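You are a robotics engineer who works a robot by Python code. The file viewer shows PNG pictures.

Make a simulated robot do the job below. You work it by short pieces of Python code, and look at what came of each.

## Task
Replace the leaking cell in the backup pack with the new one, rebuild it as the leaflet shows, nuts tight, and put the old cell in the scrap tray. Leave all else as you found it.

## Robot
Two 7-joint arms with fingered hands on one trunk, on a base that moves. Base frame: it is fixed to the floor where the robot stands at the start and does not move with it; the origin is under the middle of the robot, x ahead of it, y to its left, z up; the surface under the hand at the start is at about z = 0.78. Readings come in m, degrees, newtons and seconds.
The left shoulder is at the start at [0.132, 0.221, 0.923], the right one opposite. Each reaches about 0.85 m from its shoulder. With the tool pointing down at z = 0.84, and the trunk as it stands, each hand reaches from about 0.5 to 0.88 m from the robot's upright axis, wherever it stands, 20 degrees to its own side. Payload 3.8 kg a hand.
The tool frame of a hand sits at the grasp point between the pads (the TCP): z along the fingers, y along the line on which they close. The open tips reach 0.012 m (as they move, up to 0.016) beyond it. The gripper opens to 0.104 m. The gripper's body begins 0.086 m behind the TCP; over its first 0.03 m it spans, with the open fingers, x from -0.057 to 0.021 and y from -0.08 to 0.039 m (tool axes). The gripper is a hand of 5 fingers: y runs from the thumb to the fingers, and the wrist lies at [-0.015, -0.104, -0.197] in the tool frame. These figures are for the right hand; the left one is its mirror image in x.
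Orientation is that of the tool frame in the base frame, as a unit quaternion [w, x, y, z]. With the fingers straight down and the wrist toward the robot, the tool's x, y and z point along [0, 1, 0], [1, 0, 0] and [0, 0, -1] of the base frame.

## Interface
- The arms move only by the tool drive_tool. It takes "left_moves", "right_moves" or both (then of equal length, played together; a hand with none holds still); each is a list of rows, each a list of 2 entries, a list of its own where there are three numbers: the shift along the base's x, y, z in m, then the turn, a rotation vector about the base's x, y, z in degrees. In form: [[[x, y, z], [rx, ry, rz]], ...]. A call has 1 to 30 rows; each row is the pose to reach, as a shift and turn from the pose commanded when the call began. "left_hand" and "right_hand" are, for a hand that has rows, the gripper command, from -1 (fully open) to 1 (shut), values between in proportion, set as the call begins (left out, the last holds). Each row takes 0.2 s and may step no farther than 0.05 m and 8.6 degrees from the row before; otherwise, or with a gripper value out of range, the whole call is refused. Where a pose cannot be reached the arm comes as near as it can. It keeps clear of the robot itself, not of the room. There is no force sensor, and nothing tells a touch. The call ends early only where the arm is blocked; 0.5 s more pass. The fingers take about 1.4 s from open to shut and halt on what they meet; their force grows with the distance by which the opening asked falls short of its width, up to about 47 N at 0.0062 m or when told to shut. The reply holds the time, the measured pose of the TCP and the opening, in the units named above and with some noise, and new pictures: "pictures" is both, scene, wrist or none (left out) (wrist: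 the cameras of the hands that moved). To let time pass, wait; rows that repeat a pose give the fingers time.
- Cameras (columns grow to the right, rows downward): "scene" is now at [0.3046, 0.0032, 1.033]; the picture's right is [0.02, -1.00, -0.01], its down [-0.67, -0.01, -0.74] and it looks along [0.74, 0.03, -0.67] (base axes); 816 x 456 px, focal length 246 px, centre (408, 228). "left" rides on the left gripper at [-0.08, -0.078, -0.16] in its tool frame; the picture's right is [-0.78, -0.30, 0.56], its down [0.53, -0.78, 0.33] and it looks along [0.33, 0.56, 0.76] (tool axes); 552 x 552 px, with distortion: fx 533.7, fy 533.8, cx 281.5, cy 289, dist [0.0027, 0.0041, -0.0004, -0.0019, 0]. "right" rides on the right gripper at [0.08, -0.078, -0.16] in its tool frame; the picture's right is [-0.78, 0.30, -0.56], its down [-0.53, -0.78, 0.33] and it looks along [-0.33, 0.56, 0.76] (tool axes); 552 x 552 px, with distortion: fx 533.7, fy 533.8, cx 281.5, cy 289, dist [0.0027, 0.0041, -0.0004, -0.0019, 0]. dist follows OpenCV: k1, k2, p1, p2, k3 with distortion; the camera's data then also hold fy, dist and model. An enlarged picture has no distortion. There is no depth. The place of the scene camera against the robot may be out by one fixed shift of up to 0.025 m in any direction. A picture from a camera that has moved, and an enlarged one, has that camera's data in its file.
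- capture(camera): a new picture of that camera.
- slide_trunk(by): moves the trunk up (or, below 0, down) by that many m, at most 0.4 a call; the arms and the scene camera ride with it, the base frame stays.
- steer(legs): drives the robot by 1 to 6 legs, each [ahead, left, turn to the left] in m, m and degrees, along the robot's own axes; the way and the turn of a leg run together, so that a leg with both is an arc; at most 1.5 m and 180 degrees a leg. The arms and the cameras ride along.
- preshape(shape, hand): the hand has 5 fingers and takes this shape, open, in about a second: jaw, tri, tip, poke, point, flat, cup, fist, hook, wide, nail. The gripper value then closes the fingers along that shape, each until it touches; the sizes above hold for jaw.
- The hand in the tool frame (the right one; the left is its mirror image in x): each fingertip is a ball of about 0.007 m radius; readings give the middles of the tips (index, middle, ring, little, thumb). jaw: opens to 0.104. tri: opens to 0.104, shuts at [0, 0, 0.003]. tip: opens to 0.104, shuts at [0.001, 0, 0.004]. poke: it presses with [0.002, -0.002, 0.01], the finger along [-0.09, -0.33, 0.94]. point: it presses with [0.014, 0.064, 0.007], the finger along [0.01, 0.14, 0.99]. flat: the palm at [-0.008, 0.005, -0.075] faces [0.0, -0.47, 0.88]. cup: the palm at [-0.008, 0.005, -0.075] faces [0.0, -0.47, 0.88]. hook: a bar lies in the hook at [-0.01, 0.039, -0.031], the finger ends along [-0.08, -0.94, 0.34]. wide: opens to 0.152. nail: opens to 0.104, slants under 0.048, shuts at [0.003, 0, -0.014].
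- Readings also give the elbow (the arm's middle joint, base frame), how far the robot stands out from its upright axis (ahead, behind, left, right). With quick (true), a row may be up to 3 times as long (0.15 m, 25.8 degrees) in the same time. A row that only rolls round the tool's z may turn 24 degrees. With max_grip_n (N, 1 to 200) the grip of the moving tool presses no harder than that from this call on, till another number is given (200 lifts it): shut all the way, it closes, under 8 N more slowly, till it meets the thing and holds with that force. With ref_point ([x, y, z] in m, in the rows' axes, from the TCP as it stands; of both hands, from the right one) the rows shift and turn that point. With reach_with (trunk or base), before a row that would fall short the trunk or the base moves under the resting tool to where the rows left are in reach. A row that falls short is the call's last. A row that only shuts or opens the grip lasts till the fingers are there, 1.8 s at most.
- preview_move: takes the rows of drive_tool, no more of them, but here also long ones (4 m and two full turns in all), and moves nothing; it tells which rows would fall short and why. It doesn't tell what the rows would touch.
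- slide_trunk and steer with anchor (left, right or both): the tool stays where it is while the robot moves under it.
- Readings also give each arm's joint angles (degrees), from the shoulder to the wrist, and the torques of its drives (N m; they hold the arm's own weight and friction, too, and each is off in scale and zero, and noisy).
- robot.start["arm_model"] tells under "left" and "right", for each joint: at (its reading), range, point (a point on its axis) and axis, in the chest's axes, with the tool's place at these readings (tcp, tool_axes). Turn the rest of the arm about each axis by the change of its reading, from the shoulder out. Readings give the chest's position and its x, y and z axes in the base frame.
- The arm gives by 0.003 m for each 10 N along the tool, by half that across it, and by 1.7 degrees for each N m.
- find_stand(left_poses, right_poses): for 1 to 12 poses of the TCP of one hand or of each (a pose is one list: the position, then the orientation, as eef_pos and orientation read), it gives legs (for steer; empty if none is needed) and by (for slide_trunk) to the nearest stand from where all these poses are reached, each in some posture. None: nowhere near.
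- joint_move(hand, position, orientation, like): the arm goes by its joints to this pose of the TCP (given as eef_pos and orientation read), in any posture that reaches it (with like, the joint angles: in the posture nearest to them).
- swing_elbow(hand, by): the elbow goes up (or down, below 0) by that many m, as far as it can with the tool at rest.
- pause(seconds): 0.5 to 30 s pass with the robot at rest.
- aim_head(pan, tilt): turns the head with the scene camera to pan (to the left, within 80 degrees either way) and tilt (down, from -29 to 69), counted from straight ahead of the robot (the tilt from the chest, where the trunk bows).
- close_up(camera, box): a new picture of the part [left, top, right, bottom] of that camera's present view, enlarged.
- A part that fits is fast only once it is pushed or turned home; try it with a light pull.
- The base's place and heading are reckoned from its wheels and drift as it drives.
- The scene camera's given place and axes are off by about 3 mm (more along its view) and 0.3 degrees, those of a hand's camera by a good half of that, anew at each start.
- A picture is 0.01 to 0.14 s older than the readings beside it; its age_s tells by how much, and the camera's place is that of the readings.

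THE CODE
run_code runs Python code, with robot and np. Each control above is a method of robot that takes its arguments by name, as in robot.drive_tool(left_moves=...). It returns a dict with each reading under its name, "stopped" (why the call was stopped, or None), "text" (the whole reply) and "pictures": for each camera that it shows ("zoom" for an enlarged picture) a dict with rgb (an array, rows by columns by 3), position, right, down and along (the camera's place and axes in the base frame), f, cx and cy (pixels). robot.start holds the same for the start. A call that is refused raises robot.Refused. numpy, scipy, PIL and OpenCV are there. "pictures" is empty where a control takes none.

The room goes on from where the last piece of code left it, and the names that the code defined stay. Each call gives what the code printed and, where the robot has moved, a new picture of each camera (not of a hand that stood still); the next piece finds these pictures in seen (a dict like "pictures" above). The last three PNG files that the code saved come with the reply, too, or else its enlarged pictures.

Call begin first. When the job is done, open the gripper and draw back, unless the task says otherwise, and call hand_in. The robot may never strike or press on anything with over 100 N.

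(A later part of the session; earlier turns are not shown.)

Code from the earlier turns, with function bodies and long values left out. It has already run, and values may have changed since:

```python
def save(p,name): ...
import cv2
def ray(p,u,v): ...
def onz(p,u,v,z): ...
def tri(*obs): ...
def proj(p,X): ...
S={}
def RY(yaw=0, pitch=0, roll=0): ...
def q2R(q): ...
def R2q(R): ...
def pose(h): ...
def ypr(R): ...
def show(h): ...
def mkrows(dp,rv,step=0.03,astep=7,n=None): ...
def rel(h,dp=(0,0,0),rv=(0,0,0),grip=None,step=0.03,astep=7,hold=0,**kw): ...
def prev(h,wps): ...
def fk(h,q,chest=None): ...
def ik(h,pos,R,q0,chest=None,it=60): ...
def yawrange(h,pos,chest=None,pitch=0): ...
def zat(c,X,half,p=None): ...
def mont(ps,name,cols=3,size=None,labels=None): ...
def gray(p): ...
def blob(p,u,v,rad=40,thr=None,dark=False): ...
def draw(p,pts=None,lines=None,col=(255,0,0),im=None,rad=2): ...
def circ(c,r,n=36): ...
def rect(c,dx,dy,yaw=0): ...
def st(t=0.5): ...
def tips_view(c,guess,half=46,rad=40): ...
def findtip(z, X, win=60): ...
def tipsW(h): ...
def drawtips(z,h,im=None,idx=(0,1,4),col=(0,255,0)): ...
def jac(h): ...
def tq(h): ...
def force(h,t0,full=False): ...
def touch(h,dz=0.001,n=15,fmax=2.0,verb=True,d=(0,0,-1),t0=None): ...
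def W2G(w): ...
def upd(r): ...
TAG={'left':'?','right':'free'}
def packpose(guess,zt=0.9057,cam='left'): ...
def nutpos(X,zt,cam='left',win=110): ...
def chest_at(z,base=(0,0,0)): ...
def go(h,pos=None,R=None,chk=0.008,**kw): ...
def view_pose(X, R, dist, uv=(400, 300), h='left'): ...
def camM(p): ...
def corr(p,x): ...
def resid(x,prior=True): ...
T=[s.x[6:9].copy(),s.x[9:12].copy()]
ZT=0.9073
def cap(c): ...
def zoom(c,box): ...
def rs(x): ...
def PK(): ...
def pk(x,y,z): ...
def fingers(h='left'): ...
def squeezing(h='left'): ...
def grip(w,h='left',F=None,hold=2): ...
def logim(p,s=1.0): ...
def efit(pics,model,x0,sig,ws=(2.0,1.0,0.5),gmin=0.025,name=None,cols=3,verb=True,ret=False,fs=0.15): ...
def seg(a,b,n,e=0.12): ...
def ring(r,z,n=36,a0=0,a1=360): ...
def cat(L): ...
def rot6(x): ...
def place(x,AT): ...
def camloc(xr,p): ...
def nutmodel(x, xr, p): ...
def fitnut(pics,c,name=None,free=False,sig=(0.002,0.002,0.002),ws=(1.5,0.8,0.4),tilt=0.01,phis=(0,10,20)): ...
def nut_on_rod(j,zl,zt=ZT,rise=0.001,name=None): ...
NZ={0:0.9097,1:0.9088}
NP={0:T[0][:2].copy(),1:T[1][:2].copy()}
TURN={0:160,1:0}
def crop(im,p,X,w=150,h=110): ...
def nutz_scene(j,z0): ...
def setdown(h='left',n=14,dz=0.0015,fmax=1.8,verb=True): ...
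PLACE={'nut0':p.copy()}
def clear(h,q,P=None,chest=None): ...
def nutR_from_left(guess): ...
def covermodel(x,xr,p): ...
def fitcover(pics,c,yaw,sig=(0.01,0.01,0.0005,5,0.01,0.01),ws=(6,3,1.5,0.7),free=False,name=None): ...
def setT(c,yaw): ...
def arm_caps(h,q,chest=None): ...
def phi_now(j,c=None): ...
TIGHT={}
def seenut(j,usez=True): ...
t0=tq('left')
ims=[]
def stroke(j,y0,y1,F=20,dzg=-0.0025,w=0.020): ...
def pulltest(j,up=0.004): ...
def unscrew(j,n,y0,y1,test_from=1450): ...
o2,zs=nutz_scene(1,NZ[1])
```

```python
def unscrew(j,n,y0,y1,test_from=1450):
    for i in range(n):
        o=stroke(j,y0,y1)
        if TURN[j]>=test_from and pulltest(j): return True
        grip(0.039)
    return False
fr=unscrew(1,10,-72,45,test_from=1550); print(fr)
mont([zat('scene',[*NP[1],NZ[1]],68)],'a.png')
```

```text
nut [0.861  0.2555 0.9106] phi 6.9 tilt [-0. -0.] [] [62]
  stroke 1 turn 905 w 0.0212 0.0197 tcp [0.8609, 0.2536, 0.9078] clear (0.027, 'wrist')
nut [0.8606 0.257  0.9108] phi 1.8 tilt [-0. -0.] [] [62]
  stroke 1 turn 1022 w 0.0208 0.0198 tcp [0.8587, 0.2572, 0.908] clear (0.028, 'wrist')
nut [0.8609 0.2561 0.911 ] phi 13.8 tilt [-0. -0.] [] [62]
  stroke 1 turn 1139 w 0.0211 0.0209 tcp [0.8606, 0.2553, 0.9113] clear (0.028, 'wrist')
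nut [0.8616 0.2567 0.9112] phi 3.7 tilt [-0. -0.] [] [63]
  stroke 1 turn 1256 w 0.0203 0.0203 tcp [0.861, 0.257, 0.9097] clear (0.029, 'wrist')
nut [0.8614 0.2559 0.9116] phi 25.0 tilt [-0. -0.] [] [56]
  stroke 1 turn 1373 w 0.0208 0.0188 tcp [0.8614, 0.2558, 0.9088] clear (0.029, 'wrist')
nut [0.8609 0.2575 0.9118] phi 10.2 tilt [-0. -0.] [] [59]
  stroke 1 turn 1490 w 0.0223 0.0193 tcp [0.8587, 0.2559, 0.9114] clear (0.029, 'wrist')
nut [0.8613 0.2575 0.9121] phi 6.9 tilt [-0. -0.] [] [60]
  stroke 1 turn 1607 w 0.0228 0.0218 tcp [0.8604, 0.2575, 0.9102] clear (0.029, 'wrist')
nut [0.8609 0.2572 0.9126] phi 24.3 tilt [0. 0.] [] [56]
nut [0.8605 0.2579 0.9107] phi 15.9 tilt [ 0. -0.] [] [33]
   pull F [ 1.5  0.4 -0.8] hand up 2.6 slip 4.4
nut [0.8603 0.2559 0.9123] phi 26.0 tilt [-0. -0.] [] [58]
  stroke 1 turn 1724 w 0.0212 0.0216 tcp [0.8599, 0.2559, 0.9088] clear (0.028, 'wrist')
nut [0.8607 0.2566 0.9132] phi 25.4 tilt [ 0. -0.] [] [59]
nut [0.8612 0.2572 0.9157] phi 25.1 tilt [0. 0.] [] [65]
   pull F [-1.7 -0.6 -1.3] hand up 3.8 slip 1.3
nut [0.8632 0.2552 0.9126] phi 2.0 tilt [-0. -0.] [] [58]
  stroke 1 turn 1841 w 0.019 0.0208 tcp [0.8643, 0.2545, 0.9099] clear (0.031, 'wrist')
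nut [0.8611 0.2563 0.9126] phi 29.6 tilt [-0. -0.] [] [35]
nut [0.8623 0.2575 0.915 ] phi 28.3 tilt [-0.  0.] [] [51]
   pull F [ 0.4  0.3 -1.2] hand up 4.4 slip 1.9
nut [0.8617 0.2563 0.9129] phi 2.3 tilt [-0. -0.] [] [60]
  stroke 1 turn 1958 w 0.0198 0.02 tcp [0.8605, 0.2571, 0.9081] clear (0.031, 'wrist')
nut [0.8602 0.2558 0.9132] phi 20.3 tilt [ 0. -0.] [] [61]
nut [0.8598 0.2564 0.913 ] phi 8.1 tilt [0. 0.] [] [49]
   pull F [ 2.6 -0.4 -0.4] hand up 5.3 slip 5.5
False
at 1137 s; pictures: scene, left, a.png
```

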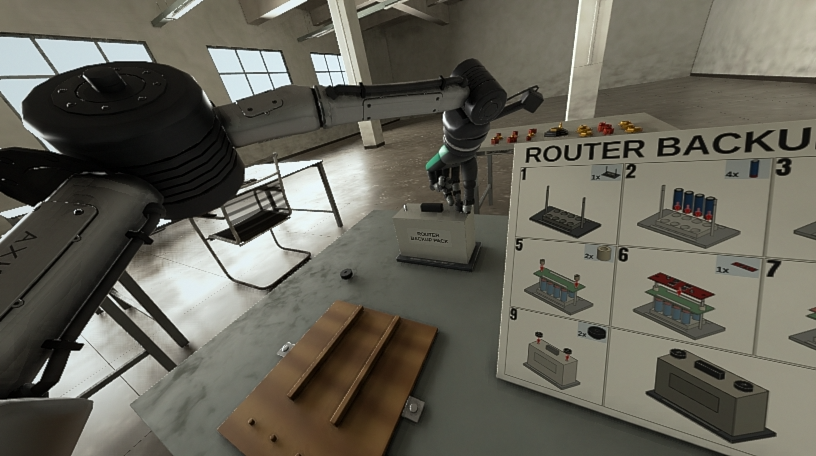

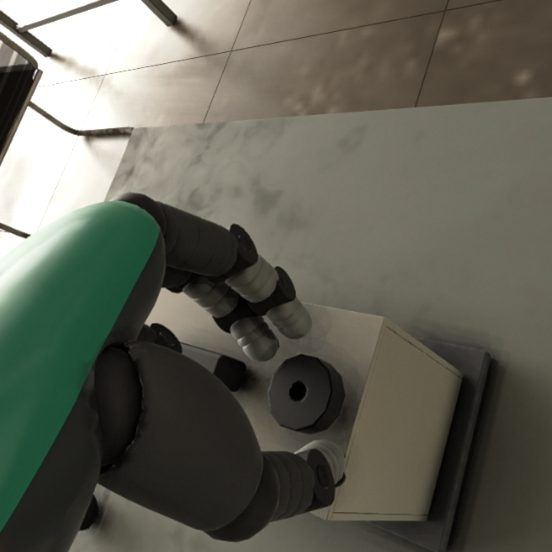

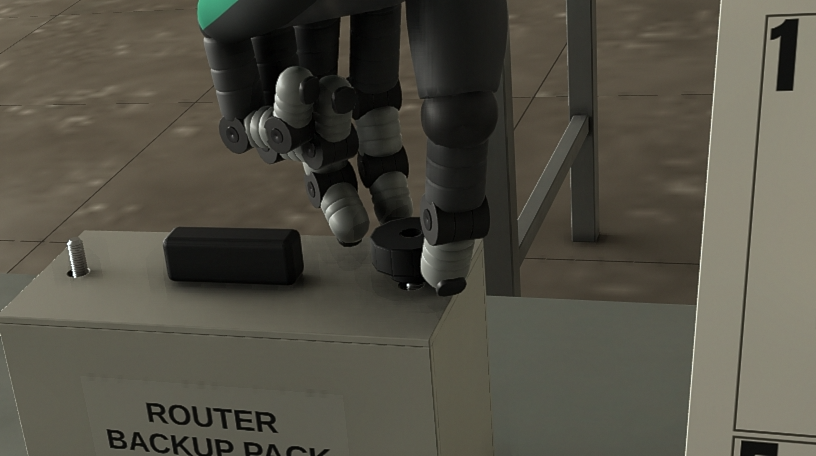

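```python
go('left',[*NP[1],0.912],RY(-60),astep=8); o2,zs=nutz_scene(1,NZ[1]); print(NZ[1]); NZ[1]=o2[0][2]
o=seenut(1); go('left',[*NP[1],NZ[1]-0.003],RY(-60),fix=2,tol=0.0007,atol=0.8); t0=tq('left')
ims=[zat('scene',[*NP[1],NZ[1]],68)['rgb'][60:390,240:570]]
grip(0.030,hold=1); grip(0.021,F=12); st(); print(S['left_width'],force('left',t0).round(1))
for i in range(3):
    rel('left',[0,0,0.002],hold=1); F=force('left',t0); print(S['left_eef_pos'],S['left_width'],F.round(1))
    ims.append(zat('scene',[*NP[1],NZ[1]],68)['rgb'][60:390,240:570])
mont(ims,'a.png',cols=4)
```

```text
nut [0.8619 0.2563 0.912 ] phi 18.2 tilt [-0. -0.] [] [68]
0.9129000000000002
nut [0.8617 0.2558 0.9123] phi 19.3 tilt [-0. -0.] [] [68]
0.0232 [-0.6  0.5  0. ]
[0.8596, 0.2553, 0.9115] 0.0215 [-0.8  0.3  0. ]
[0.8612, 0.2553, 0.9143] 0.0221 [-0.6  0.1 -0.4]
[0.8619, 0.2557, 0.9161] 0.0226 [-0.7 -0.1 -0.3]
at 1147 s; pictures: scene, left, a.png
```

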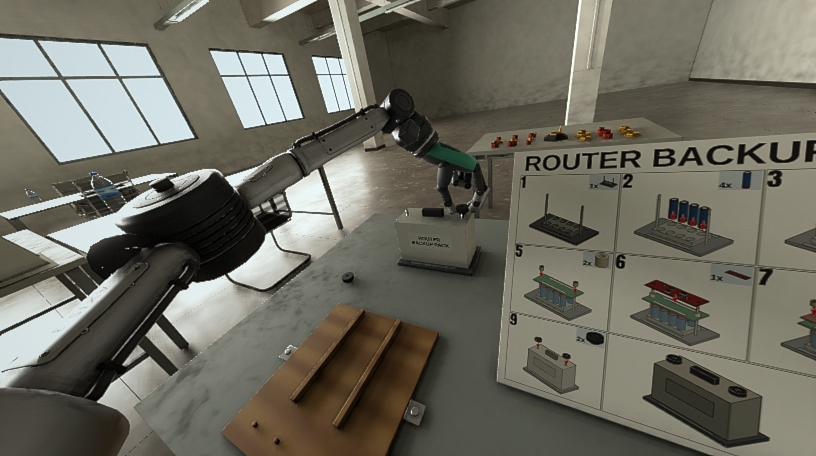

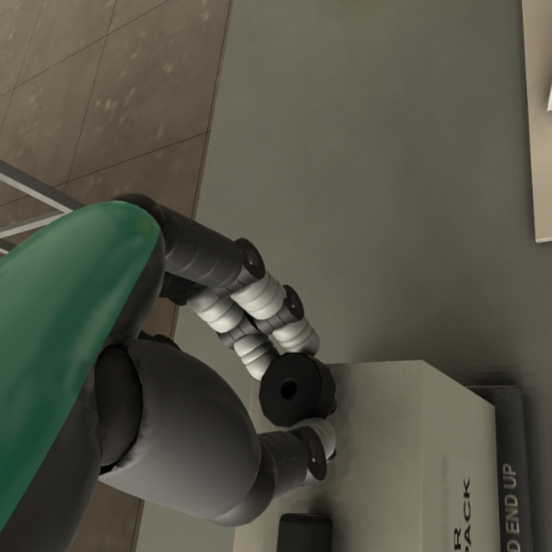

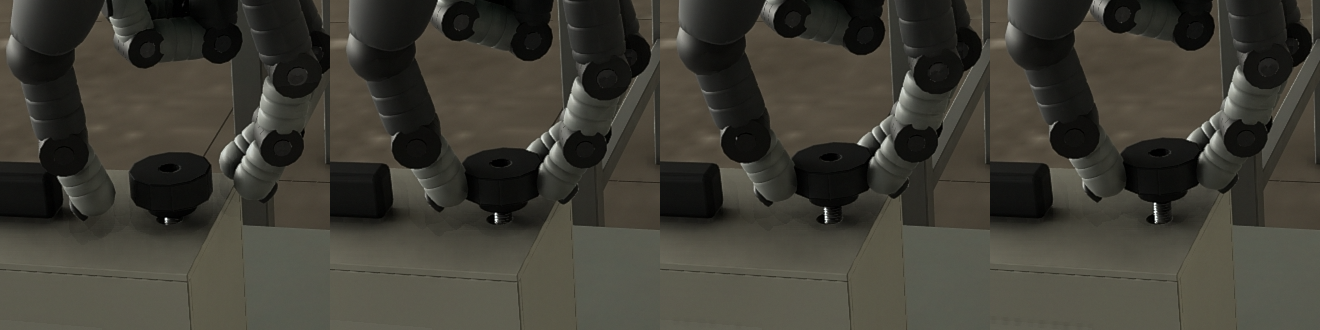

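```python
for i in range(4):
    rel('left',[0,0,0.003],step=0.0015); print(S['left_eef_pos'],S['left_width'],force('left',t0).round(1))
rel('left',[0,0,0.02],step=0.007); st()
go('left',[0.715,0.43,0.945],RY(10),astep=8)
go('left',[0.715,0.43,0.800],RY(10),step=0.025); print(S['left_width'])
print(setdown(n=8))
grip(0.042); st(); p,_=pose('left'); PLACE['nut1']=p.copy()
rel('left',[0,0,0.04],step=0.015); st(); TAG['left']='free'
mont([zat('scene',[p[0],p[1]+0.03,0.79],68)],'a.png')
```

```text
[0.8604, 0.2562, 0.9179] 0.0206 [-0.9  0.1 -0.1]
[0.8614, 0.2571, 0.9222] 0.0211 [ 0.4 -0.3 -0.6]
[0.8614, 0.255, 0.9241] 0.0218 [ 0.1 -0.  -0. ]
[0.8597, 0.2559, 0.9263] 0.0207 [-0.1  0.  -0. ]
0.0207
    [0.7174, 0.4295, 0.7988] [-1.4 -0.1  1.3]
    [0.7174, 0.4302, 0.7977] [-0.8 -0.1  0.6]
    [0.7177, 0.4308, 0.7971] [-1.2 -0.1  1.1]
    [0.7179, 0.4302, 0.7958] [-1.4 -0.1  1.3]
    [0.718, 0.4308, 0.794] [-0.7 -0.   0.5]
    [0.7172, 0.4302, 0.7938] [ 0.1 -0.2  1.2]
    [0.7172, 0.4315, 0.7923] [ 0.5 -0.2  2.9]
True
at 1166 s; pictures: scene, left, a.png
```

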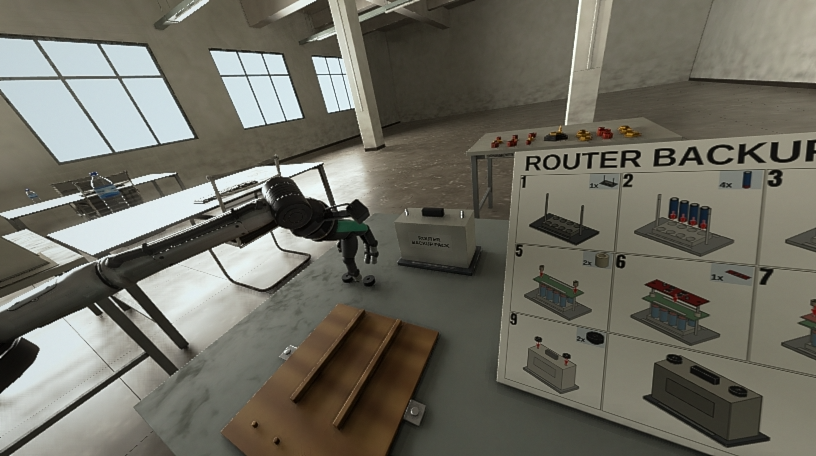

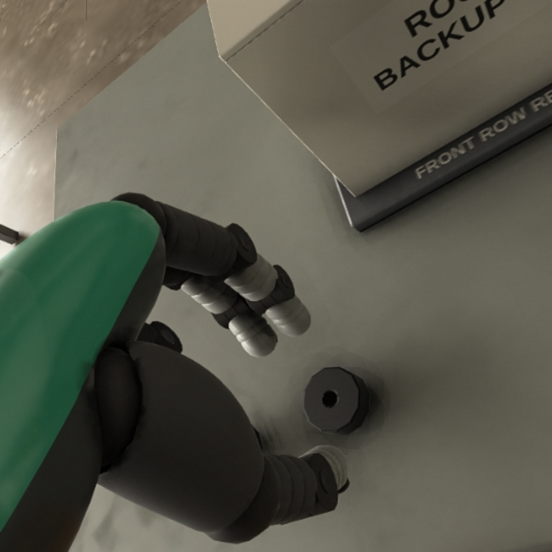

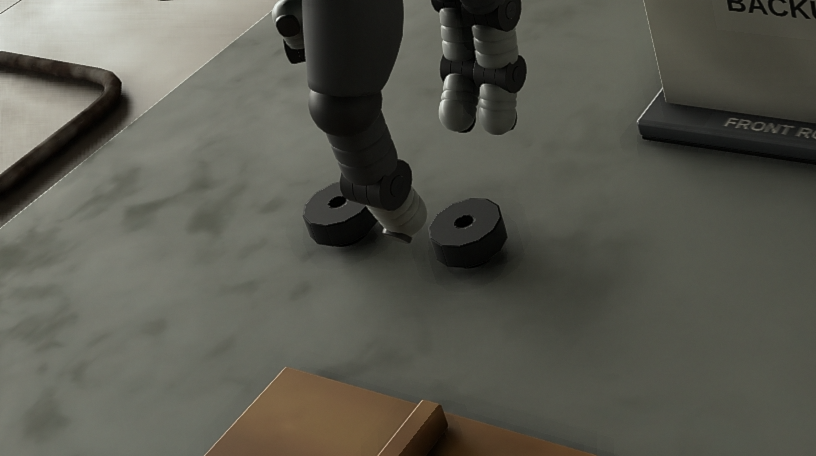

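```python
go('left',[0.73,0.42,0.96],RY(0)); grip(0.104); go('left',[0.80,0.34,1.02],RY(-15))
def rods(guess=None,win=70):
    out=[]
    for X in (guess or T):
        z=zat('left',X,46); out.append(z)
    return out
ps=zat('scene',pk(0,0,0.85),90); zl=zat('left',pk(0,0,0.87),190)
xc=fitcover([ps,zl],pk(0,0,0.8928),2.5,sig=(0.003,0.003,0.001,2,0.01,0.01),name='a.png',ws=(4,2,1,0.6)); 
c,yaw=xc[:3],xc[3]
go('left',[c[0],c[1],0.93],RY(yaw),fix=1); t0=tq('left'); TAG['left']='?'
for i in range(3):
    rel('left',[0,0,-0.0155],step=0.005); F=force('left',t0)
    if F[2]>3: raise RuntimeError('contact')
go('left',[c[0],c[1],0.8835],RY(yaw),fix=2,tol=0.0007); t0=tq('left')
for w in(0.084,0.078,0.074,0.070,0.066):
    grip(w,F=15); st(); F=force('left',t0)
    print(w,S['left_width'],S['left_eef_pos'],fingers(),squeezing(),F.round(1))
    if np.linalg.norm(F)>8 or squeezing()<-0.062: break
for i in range(3):
    rel('left',[0,0,0.002],hold=1); print(S['left_eef_pos'],S['left_width'],force('left',t0).round(1))
st(); mont([zat('scene',pk(0,0,0.85),90)],'b.png')
```

```text
fit [ 0.8569  0.3224  0.8928  2.5529 -0.0021  0.0042] inliers [127, 122] of [162, 132]
0.084 0.0838 [0.857, 0.324, 0.8841] [[-0.0082, 0.0491, 0.0033], [0.0089, 0.0489, 0.0032], [0.0, -0.05, 0.003]] -0.0566 [ 0.1 -0.1 -0.2]
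0.078 0.078 [0.857, 0.324, 0.8841] [[-0.0088, 0.046, 0.0042], [0.0086, 0.0469, 0.0046], [0.0003, -0.0468, 0.0034]] -0.0566 [ 0.1 -0.  -0. ]
0.074 0.0727 [0.8572, 0.324, 0.8839] [[-0.0097, 0.0455, 0.0033], [0.0085, 0.0453, 0.0039], [-0.0003, -0.0455, 0.0031]] -0.0606 [ 0.3 -0.1 -0.6]
0.07 0.0728 [0.857, 0.324, 0.8841] [[-0.0092, 0.0435, 0.0043], [0.0088, 0.0441, 0.0038], [0.0003, -0.0438, 0.0037]] -0.0648 [ 0.2  0.  -0.1]
[0.8573, 0.3241, 0.8844] 0.0728 [ 0.2 -0.1 -2.5]
[0.8569, 0.323, 0.8861] 0.0728 [ 0.1 -0.  -2. ]
[0.8566, 0.3231, 0.8892] 0.0728 [ 1.2  0.  -3. ]
at 1202 s; pictures: scene, left, a.png, b.png
```

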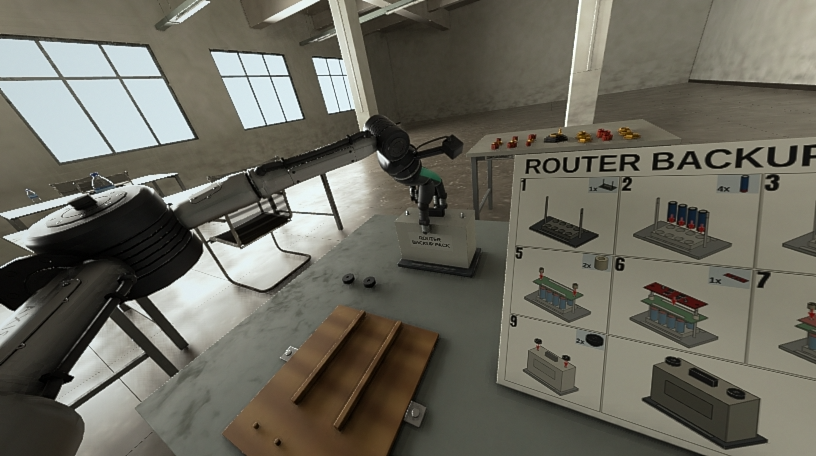

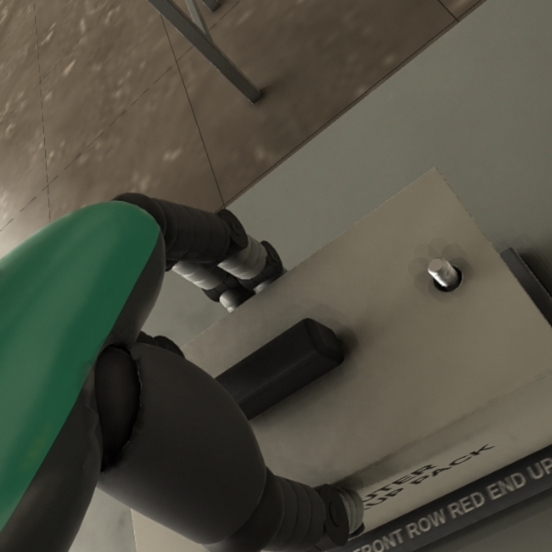

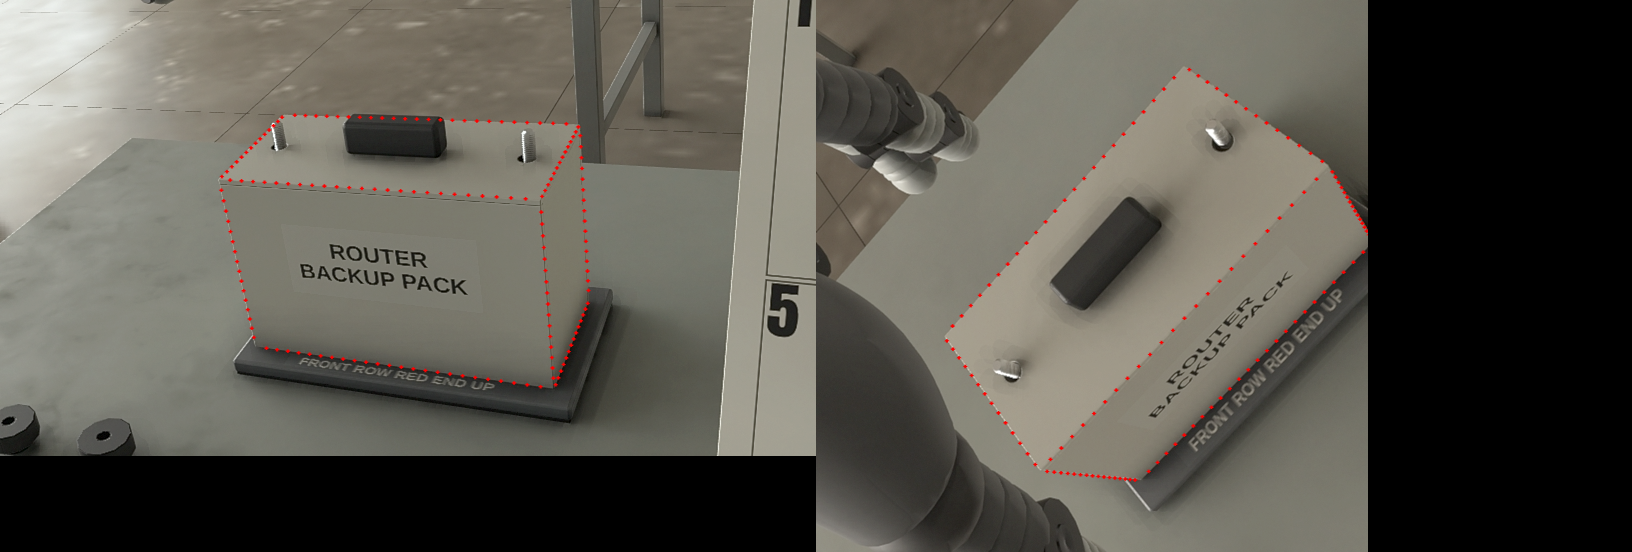

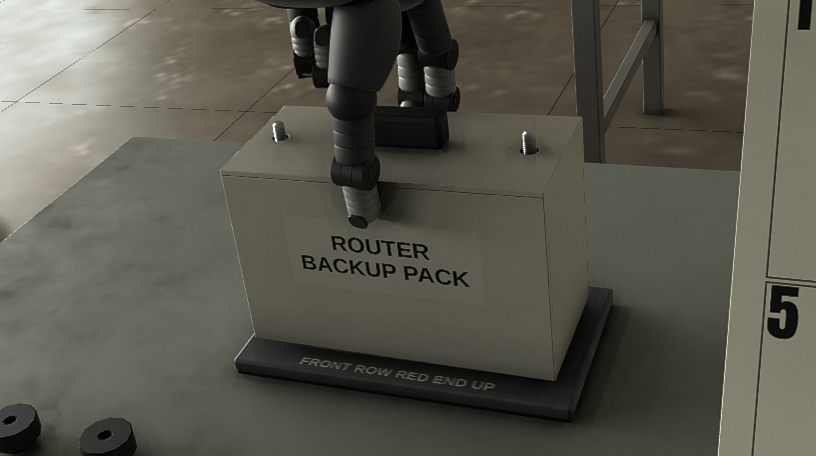

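```python
COVER_GRIP=dict(z=0.8841)
print(prev('left',[([c[0],c[1],1.015],RY(yaw)),([0.84,0.545,1.015],RY(yaw)),([0.84,0.545,0.87],RY(yaw))]).split('\n')[0])
for i in range(12):
    t1=tq('left'); p,_=pose('left')
    rel('left',[np.clip((c[0]-p[0])*0.5,-0.001,0.001),np.clip((0.3235-p[1])*0.5,-0.001,0.001),0.0105],step=0.0035); F=force('left',t1); print(S['left_eef_pos'],S['left_width'],F.round(1))
    if np.linalg.norm(F)>4.5: break
st(); mont([zat('scene',pk(0,0,0.89),130)],'a.png')
```

```text
every row is in reach
[0.8557, 0.3234, 0.8994] 0.0728 [ 0.4  0.  -0.1]
[0.8572, 0.3227, 0.9103] 0.0728 [-0.6 -0.1  0.1]
[0.8575, 0.323, 0.921] 0.0711 [-0.1  0.2  0.2]
[0.8579, 0.3255, 0.9325] 0.0723 [ 0.3 -0.2 -0.1]
[0.8567, 0.323, 0.9431] 0.0722 [-0.1  0.  -0.1]
[0.856, 0.3238, 0.9507] 0.0722 [ 0.4  0.1 -0.5]
[0.8562, 0.3241, 0.9625] 0.0722 [-0.5  0.2  0.9]
[0.8583, 0.3237, 0.9737] 0.0722 [-0.2 -0.  -0.1]
[0.8563, 0.3239, 0.9835] 0.0722 [-0.4 -0.   0.5]
[0.8572, 0.3217, 0.9937] 0.0722 [ 0.3  0.1 -0.1]
[0.8569, 0.3228, 1.0044] 0.0723 [-0.2 -0.   0.4]
[0.8567, 0.3231, 1.015] 0.0723 [-0.5  0.1  0.2]
at 1217 s; pictures: scene, left, a.png
```

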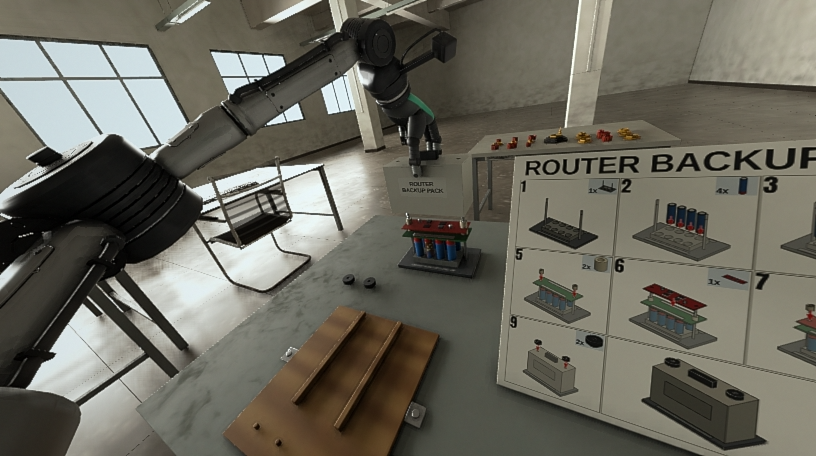

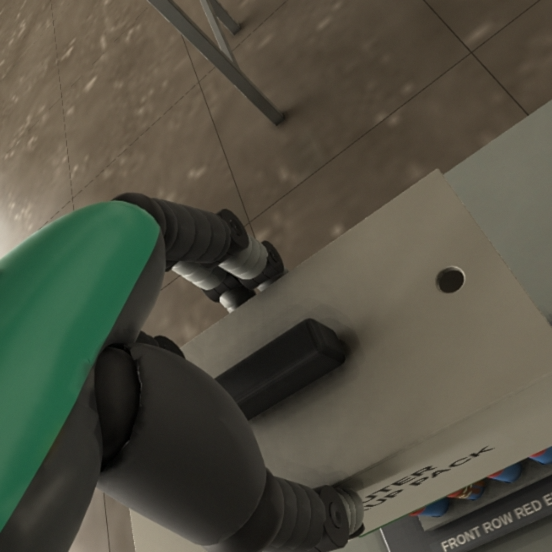

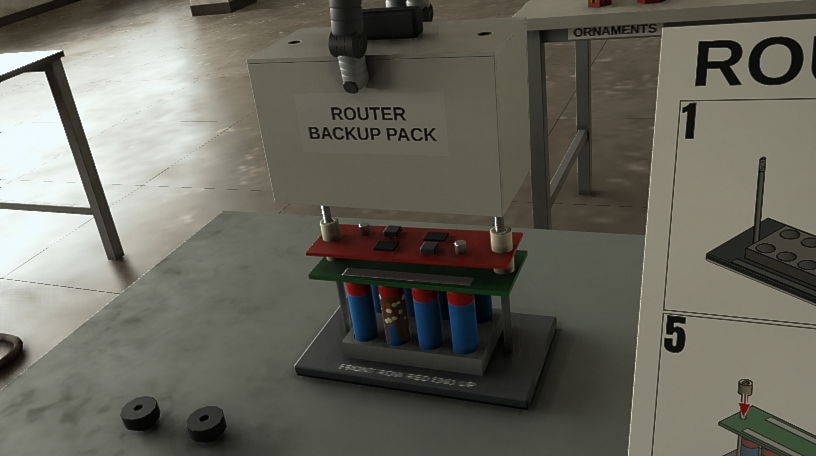

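```python
go('left',[0.845,0.545,1.018],RY(yaw),step=0.015)
go('left',[0.845,0.545,0.881],RY(yaw),step=0.012); print(S['left_width'])
print(setdown(n=10,fmax=3.0))
p,R=pose('left'); PLACE['cover']=(p.copy(),ypr(R)[0])
grip(0.104,hold=3); rel('left',[0,0,0.07],step=0.015); st(); TAG['left']='free'
go('left',[0.80,0.36,1.02],RY(-10))
mont([zat('scene',pk(0,0,0.85),68)],'a.png'); mont([zat('left',pk(0,0,0.87),170)],'b.png')
```

```text
0.0723
    [0.8447, 0.5457, 0.8809] [ 0.2  0.1 -0.1]
    [0.8453, 0.547, 0.8785] [ 0.2 -0.  -0.1]
    [0.8452, 0.5468, 0.8769] [-0.2 -0.   0. ]
    [0.8446, 0.5461, 0.875] [ 0.2 -0.1 -0.2]
    [0.8446, 0.547, 0.8732] [-0.4  0.   0.2]
    [0.8446, 0.5469, 0.8732] [ 0.2 -0.1 -0.1]
    [0.8447, 0.547, 0.8727] [-0.9  0.3  3. ]
    [0.8449, 0.546, 0.873] [-0.9  0.5  4.5]
True
at 1239 s; pictures: scene, left, a.png, b.png
```

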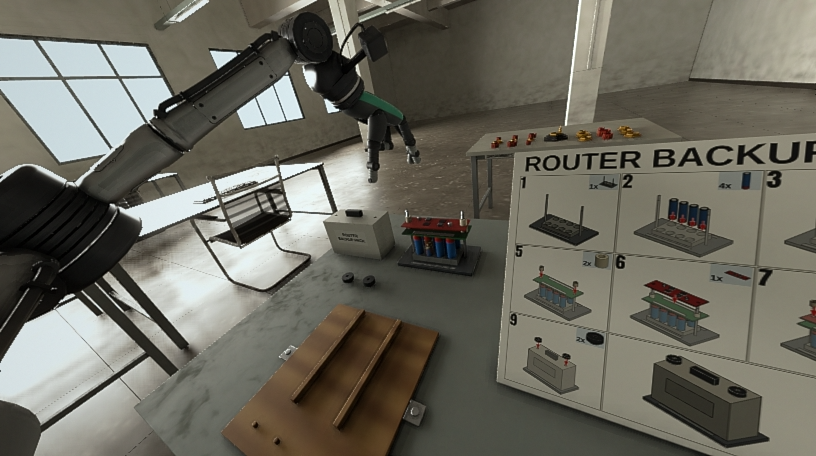

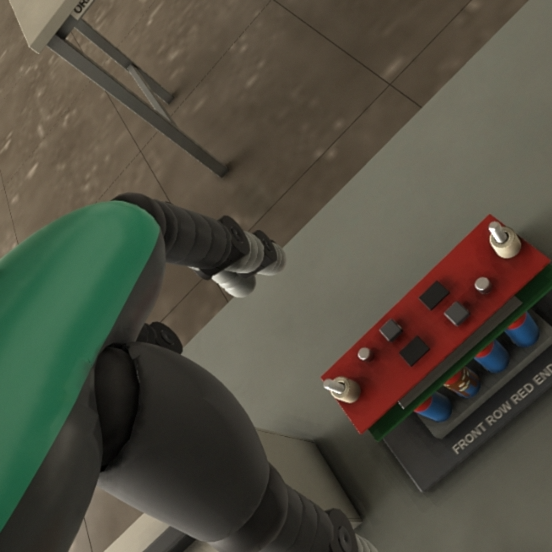

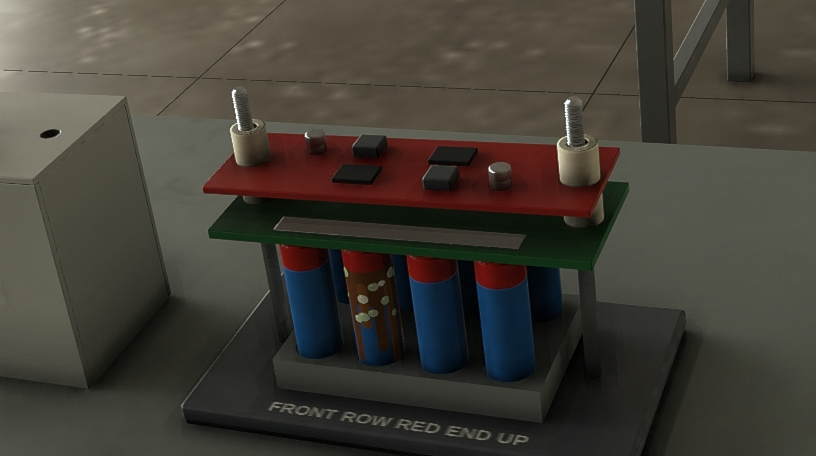

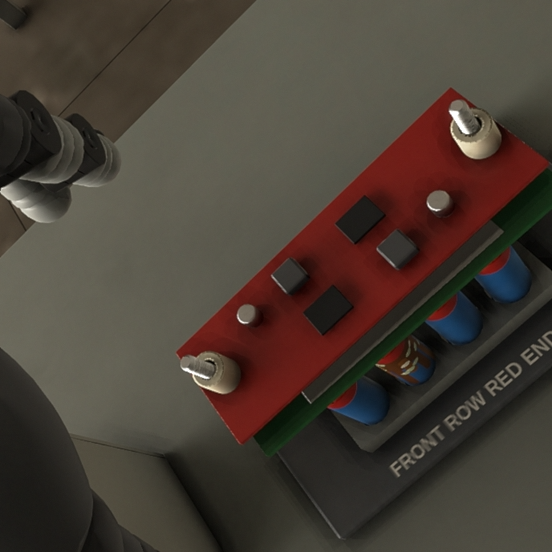

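```python
def cylmodel_f(R0_,h0,rin=None,bottom=True,sil=(0.1,0.9),ntop=40):
    def m(x,xr,p):
        Rr=x[6] if len(x)>6 else R0_; hh=x[7] if len(x)>7 else h0; c=camloc(xr,p); a=np.degrees(np.arctan2(c[1],c[0]))
        L=[ring(Rr,0,ntop)]
        if rin: L.append(ring(x[8] if len(x)>8 else rin,0,16))
        if bottom: L.append(ring(Rr,-hh,20,a-80,a+80))
        for s in(-88.5,88.5):
            v=Rr*np.array([np.cos(np.radians(a+s)),np.sin(np.radians(a+s)),0]); L.append(seg(v-[0,0,hh*sil[0]],v-[0,0,hh*sil[1]],12,0))
        return place(x,cat(L))
    return m
def platemodel_f(a0,b0,t0_,holes=None):
    def m(x,xr,p):
        a=x[6] if len(x)>6 else a0; b=x[7] if len(x)>7 else b0; t=x[8] if len(x)>8 else t0_
        c=camloc(xr,p); cs=[(1,1),(1,-1),(-1,-1),(-1,1)]; L=[]; nms=[(1,0),(0,-1),(-1,0),(0,1)]
        for k in range(4):
            vis=(c[0]*nms[k][0]+c[1]*nms[k][1])>(a0 if nms[k][0] else b0); dz=np.array([0,0,t if vis else 0])
            u=np.array([cs[k][0]*a,cs[k][1]*b,0]); v=np.array([cs[(k+1)%4][0]*a,cs[(k+1)%4][1]*b,0])
            L.append(seg(u-dz,v-dz,30 if nms[k][0] else 14,0.04))
        if holes:
            for s in(-1,1):
                A,Tn=ring(holes,0,14); L.append((A+[0,0.065*s,0],Tn))
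        return place(x,cat(L))
    return m
VW=[]
for pos,R in(([0.83,0.35,0.985],RY(-15)),([0.85,0.33,0.99],RY(-65)),([0.80,0.37,0.98],RY(10,15))):
    go('left',pos,R); p=cap('left'); VW.append(dict(all=zat('left',pk(0,0,0.87),180,p),s=[zat('left',[*T[j][:2],0.893],46,p) for j in(0,1)]))
go('left',[0.80,0.36,1.02],RY(-10)); zs=zat('scene',pk(0,0,0.85),68)
mont([v['all'] for v in VW],'a.png'); mont([z for v in VW for z in v['s'] if z is not None],'b.png')
z0=VW[0]['all']
```

```text
at 1248 s; pictures: scene, a.png, b.png
```

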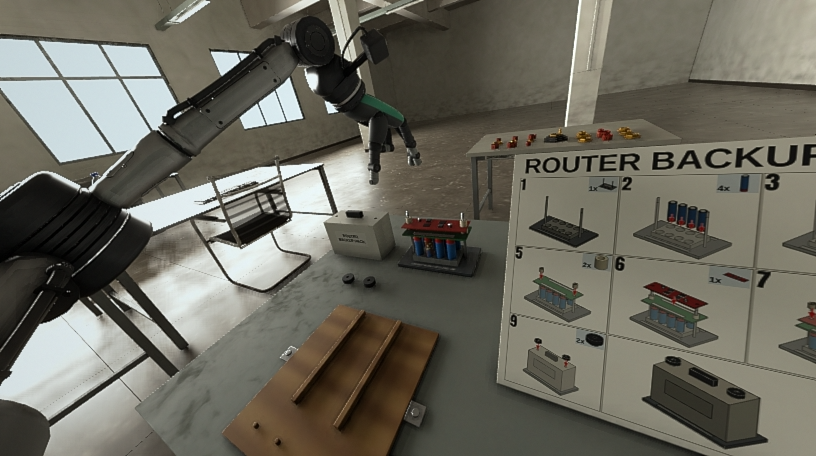

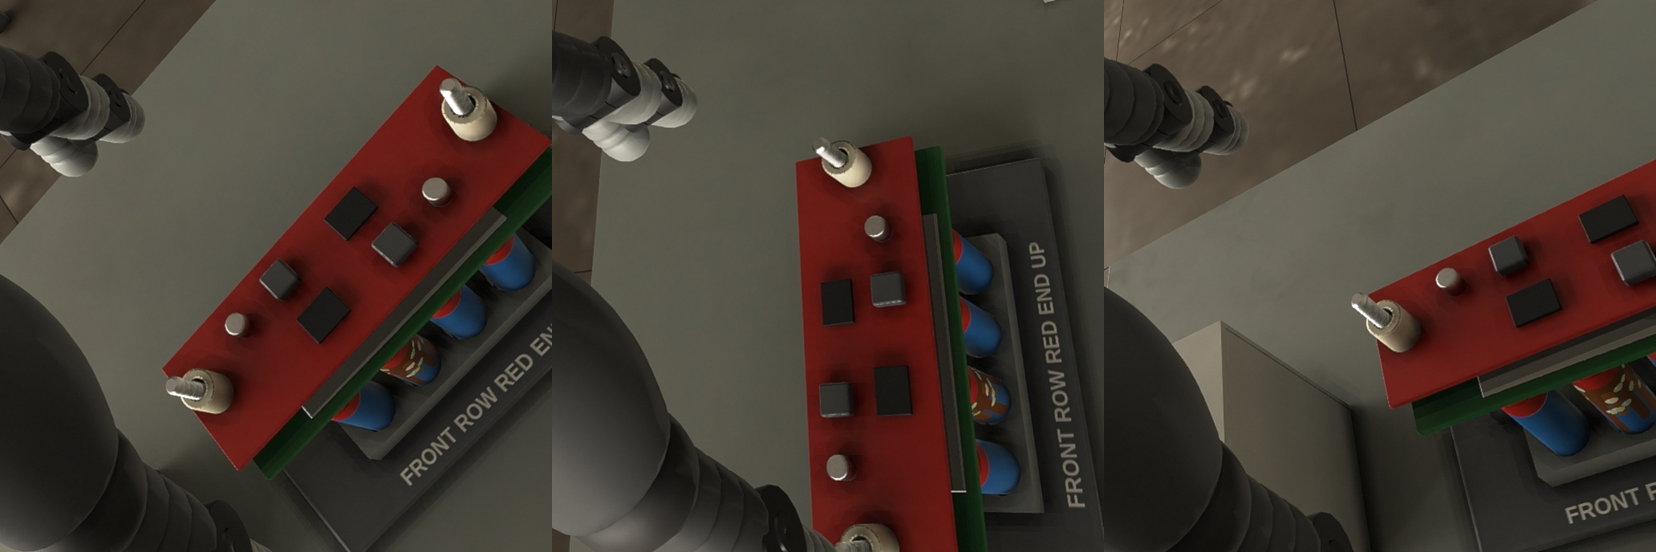

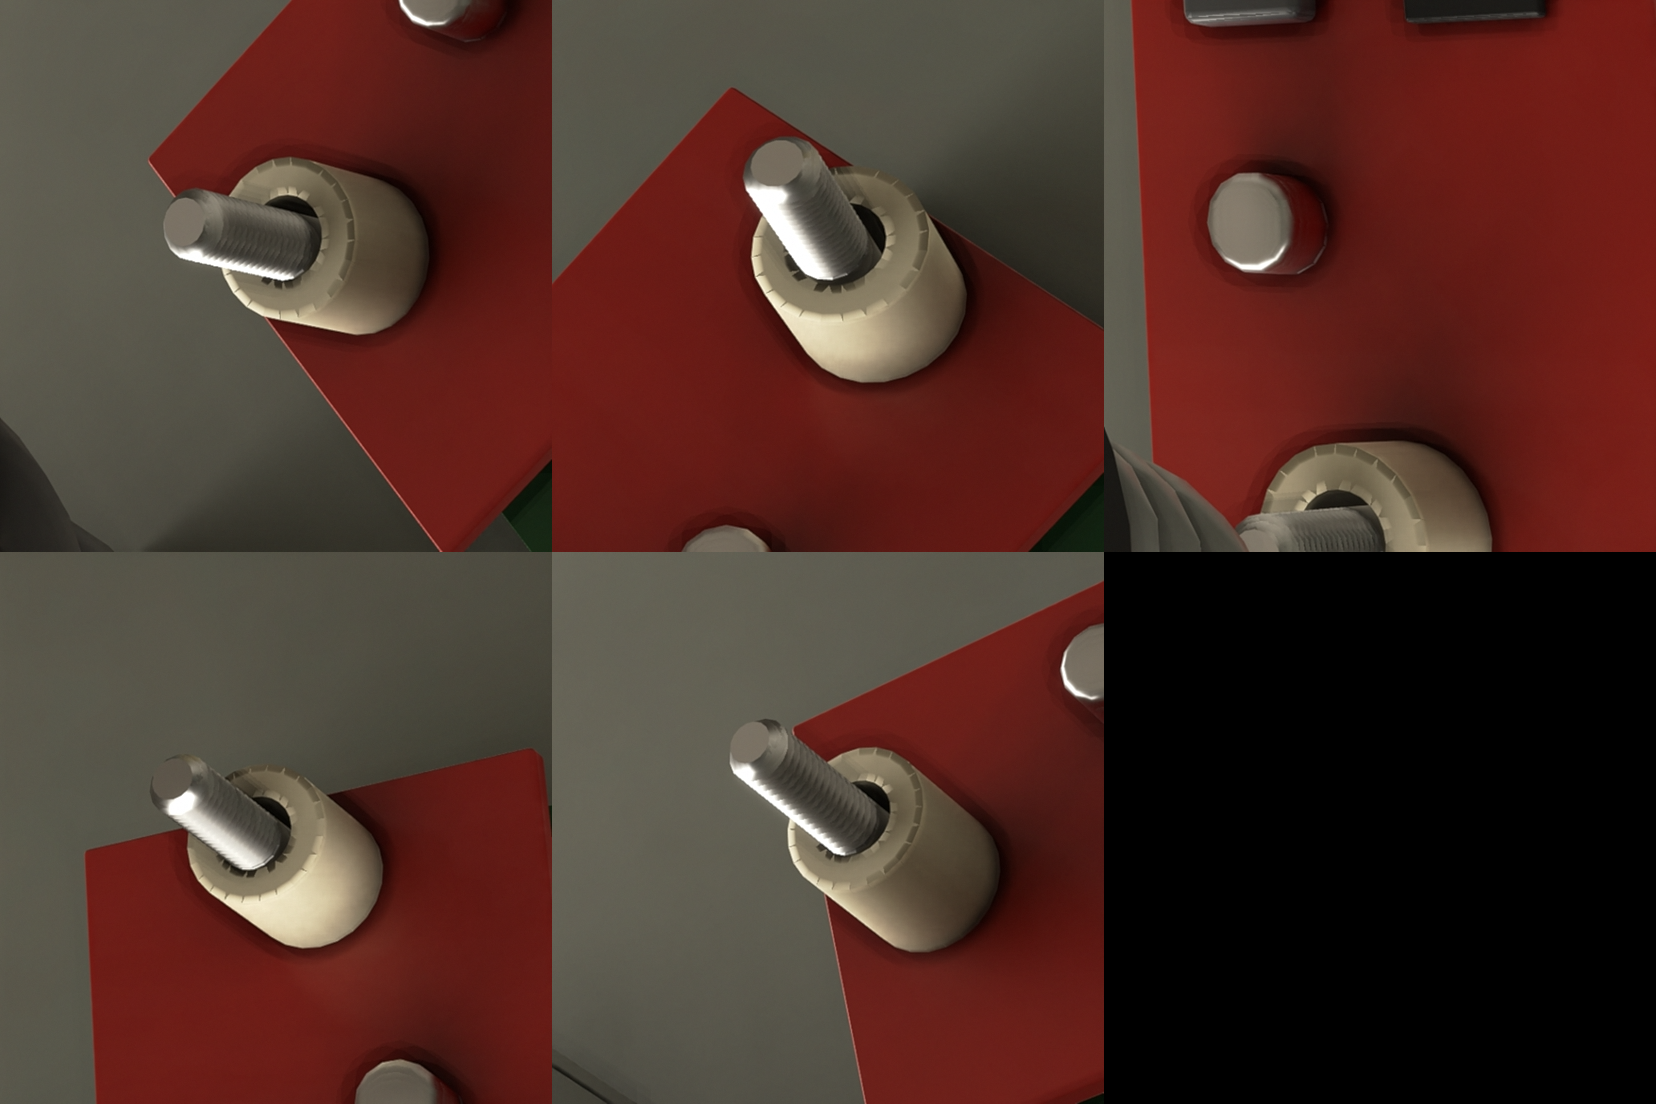

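```python
t0_,e0=tri((VW[0]['s'][0],186,222),(VW[2]['s'][0],750-552,742-552),(zs,240,90)); t1_,e1=tri((VW[0]['s'][1],776-552,162),(VW[1]['s'][1],173,778-552),(zs,573,100)); print(t0_,e0,t1_,e1)
T[0]=onz(VW[0]['s'][0],186,222,ZT); T[1]=onz(VW[0]['s'][1],776-552,162,ZT); print(T,np.linalg.norm(T[0]-T[1]),PK())
spm=cylmodel_f(0.007,0.014,rin=0.0034)
oo=[]
for j,pics in((0,[VW[0]['s'][0]]),(1,[VW[0]['s'][1]])):
    o=efit(pics,spm,[*T[j][:2],0.8903,0,0,0,0.007,0.014,0.0034],[0.001,0.001,0.0005,0.01,0.01,0.01,0.001,0.002,0.0005],ws=(1.5,0.8,0.4),ret=True); oo+=o[1]
c,yaw=PK()
plm=platemodel_f(0.025,0.075,0.002)
o=efit([VW[0]['all'],VW[1]['all'],zs],plm,[c[0],c[1],0.876,yaw,0,0,0.025,0.075,0.002],[0.002,0.002,0.002,1,0.01,0.01,0.002,0.002,0.0005],ws=(3,1.5,0.7),ret=True); oo+=[o[1][0]]; im2=[o[1][2]]
o=efit([VW[0]['all'],VW[1]['all'],zs],plm,[c[0],c[1],0.860,yaw,0,0,0.032,0.075,0.003],[0.001,0.001,0.002,1,0.01,0.01,0.002,0.002,0.001],ws=(3,1.5,0.7),ret=True); im2+=[o[1][2]]
mont(oo,'a.png'); mont(im2,'b.png')
```

```text
[0.8552 0.3866 0.9032] [0.2, 0.9, 0.8] [0.8632 0.2546 0.9034] [0.6, 0.4, 0.3]
[array([0.8531, 0.3848, 0.9073]), array([0.8612, 0.2546, 0.9073])] 0.1304255497105615 (array([0.8571, 0.3197, 0.9073]), np.float64(3.5422560320892567))
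fit [ 0.8537  0.3843  0.8903 -0.     -0.0005 -0.0002  0.007   0.0142  0.0037] inliers [90] of [100]
fit [ 0.8606  0.254   0.8903  0.     -0.0006  0.0001  0.0071  0.0141  0.0036] inliers [80] of [100]
fit [0.8581 0.3212 0.8752 3.4749 0.0034 0.0001 0.0239 0.0743 0.0028] inliers [22, 68, 71] of [88, 88, 88]
fit [0.8574 0.3199 0.86   3.5701 0.0012 0.0003 0.0321 0.0754 0.0029] inliers [43, 40, 51] of [88, 88, 88]
at 1248 s; pictures: a.png, b.png
```

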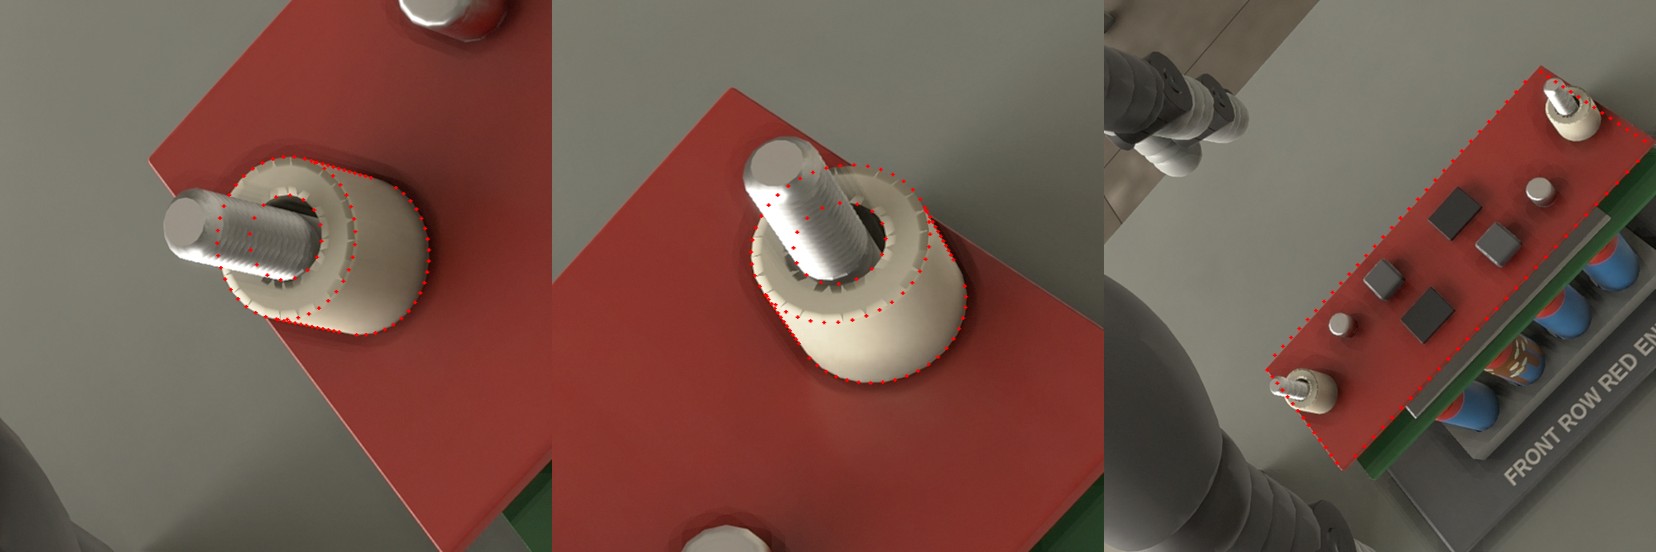

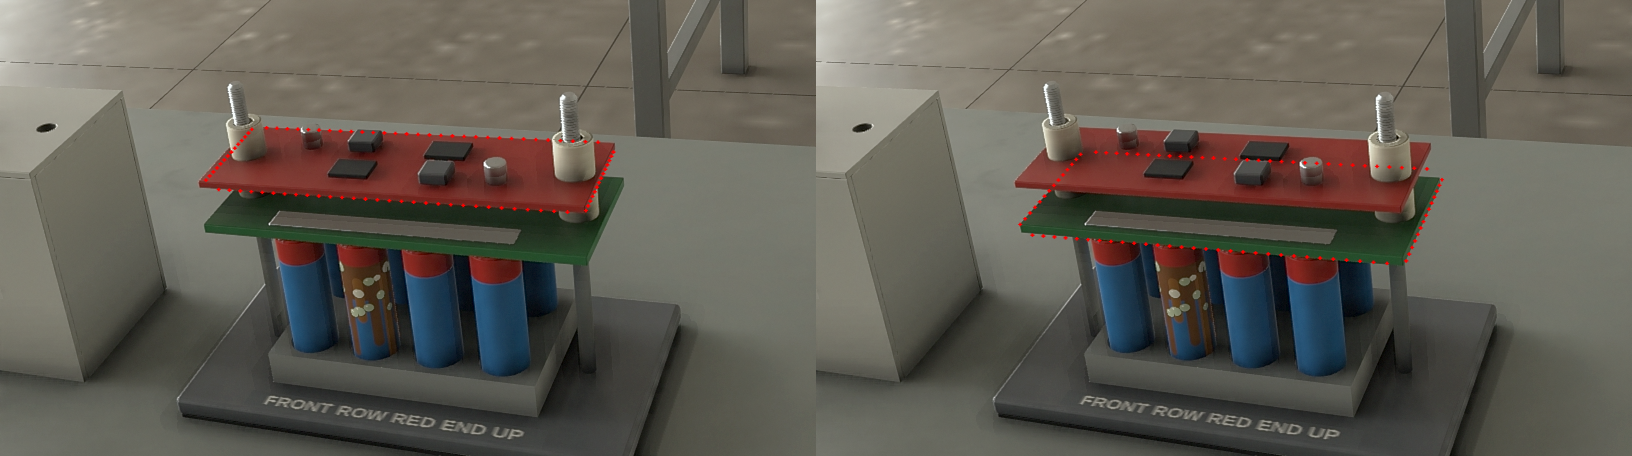

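```python
spm=cylmodel_f(0.007,0.014,rin=0.0036)
def fitsp(pics,c,sig=(0.003,0.003,0.0003),tilt=0.01,ws=(2.5,1.2,0.6,0.3),verb=True):
    return efit(pics,spm,[*c,0,0,0],[*sig,0.001,tilt,tilt],ws=ws,ret=True,verb=verb)
def center_on(fitf,c,z,yaw,tol=0.0006,n=4,half=55,off=(0,0)):
    """bring the TCP to height z over the thing whose top centre is near c, by the hand camera"""
    c=np.array(c,float)
    for i in range(n):
        zl=zat('left',c-[0,0,0.005],half); o=fitf([zl],c); c[:2]=o[0][:2]; p,R=pose('left')
        e=np.r_[c[:2]+off-p[:2],z-p[2]]
        if np.linalg.norm(e[:2])<tol and abs(e[2])<0.0007: break
        if i<n-1: rel('left',e,(RY(yaw)*R.inv()).as_rotvec(degrees=True) if abs(ypr(R)[0]-yaw)>1 or np.abs(ypr(R)[1:]).max()>0.6 else (0,0,0),step=0.004,hold=1); st()
    print('centred',(e*1000).round(1)); return c,o
grip(0.026)
c=np.array([*T[0][:2],0.8903])
go('left',[c[0],c[1],0.925],RY(-20)); go('left',[c[0],c[1],0.895],RY(-20),step=0.008); TAG['left']='?'
c,o=center_on(fitsp,c,0.8902,-20); t0=tq('left'); ims=[o[1][0]]
for w in(0.018,0.014,0.010):
    grip(w,F=4); st(); print(w,S['left_width'],fingers(),squeezing(),force('left',t0).round(1)); ims.append(zat('left',c-[0,0,0.005],70))
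    if squeezing()<-0.059: break
mont(ims,'a.png',cols=2)
```

```text
fit [ 0.854   0.3859  0.8907 -0.     -0.0004  0.0003] inliers [95] of [100]
fit [ 0.8535  0.3868  0.8908 -0.     -0.0003  0.0003] inliers [93] of [100]
fit [ 0.8528  0.3861  0.8906 -0.     -0.0004  0.0004] inliers [93] of [100]
fit [ 0.8541  0.3861  0.8907 -0.     -0.0003  0.0003] inliers [92] of [100]
centred [ 0.2 -2.1 -0.1]
0.018 0.0191 [[-0.0091, 0.0164, 0.0043], [0.0091, 0.016, 0.004], [-0.0004, -0.0163, 0.003]] -0.0545 [-0.   0.2  0. ]
0.014 0.0143 [[-0.0081, 0.0141, 0.0036], [0.0095, 0.0139, 0.0039], [0.0001, -0.0151, 0.0026]] -0.0553 [ 0.   0.1 -0. ]
0.01 0.0117 [[-0.0086, 0.0119, 0.003], [0.0091, 0.0095, 0.0026], [0.0, -0.0127, 0.0019]] -0.0624 [-0.5  0.3 -0.2]
at 1264 s; pictures: scene, left, a.png
```

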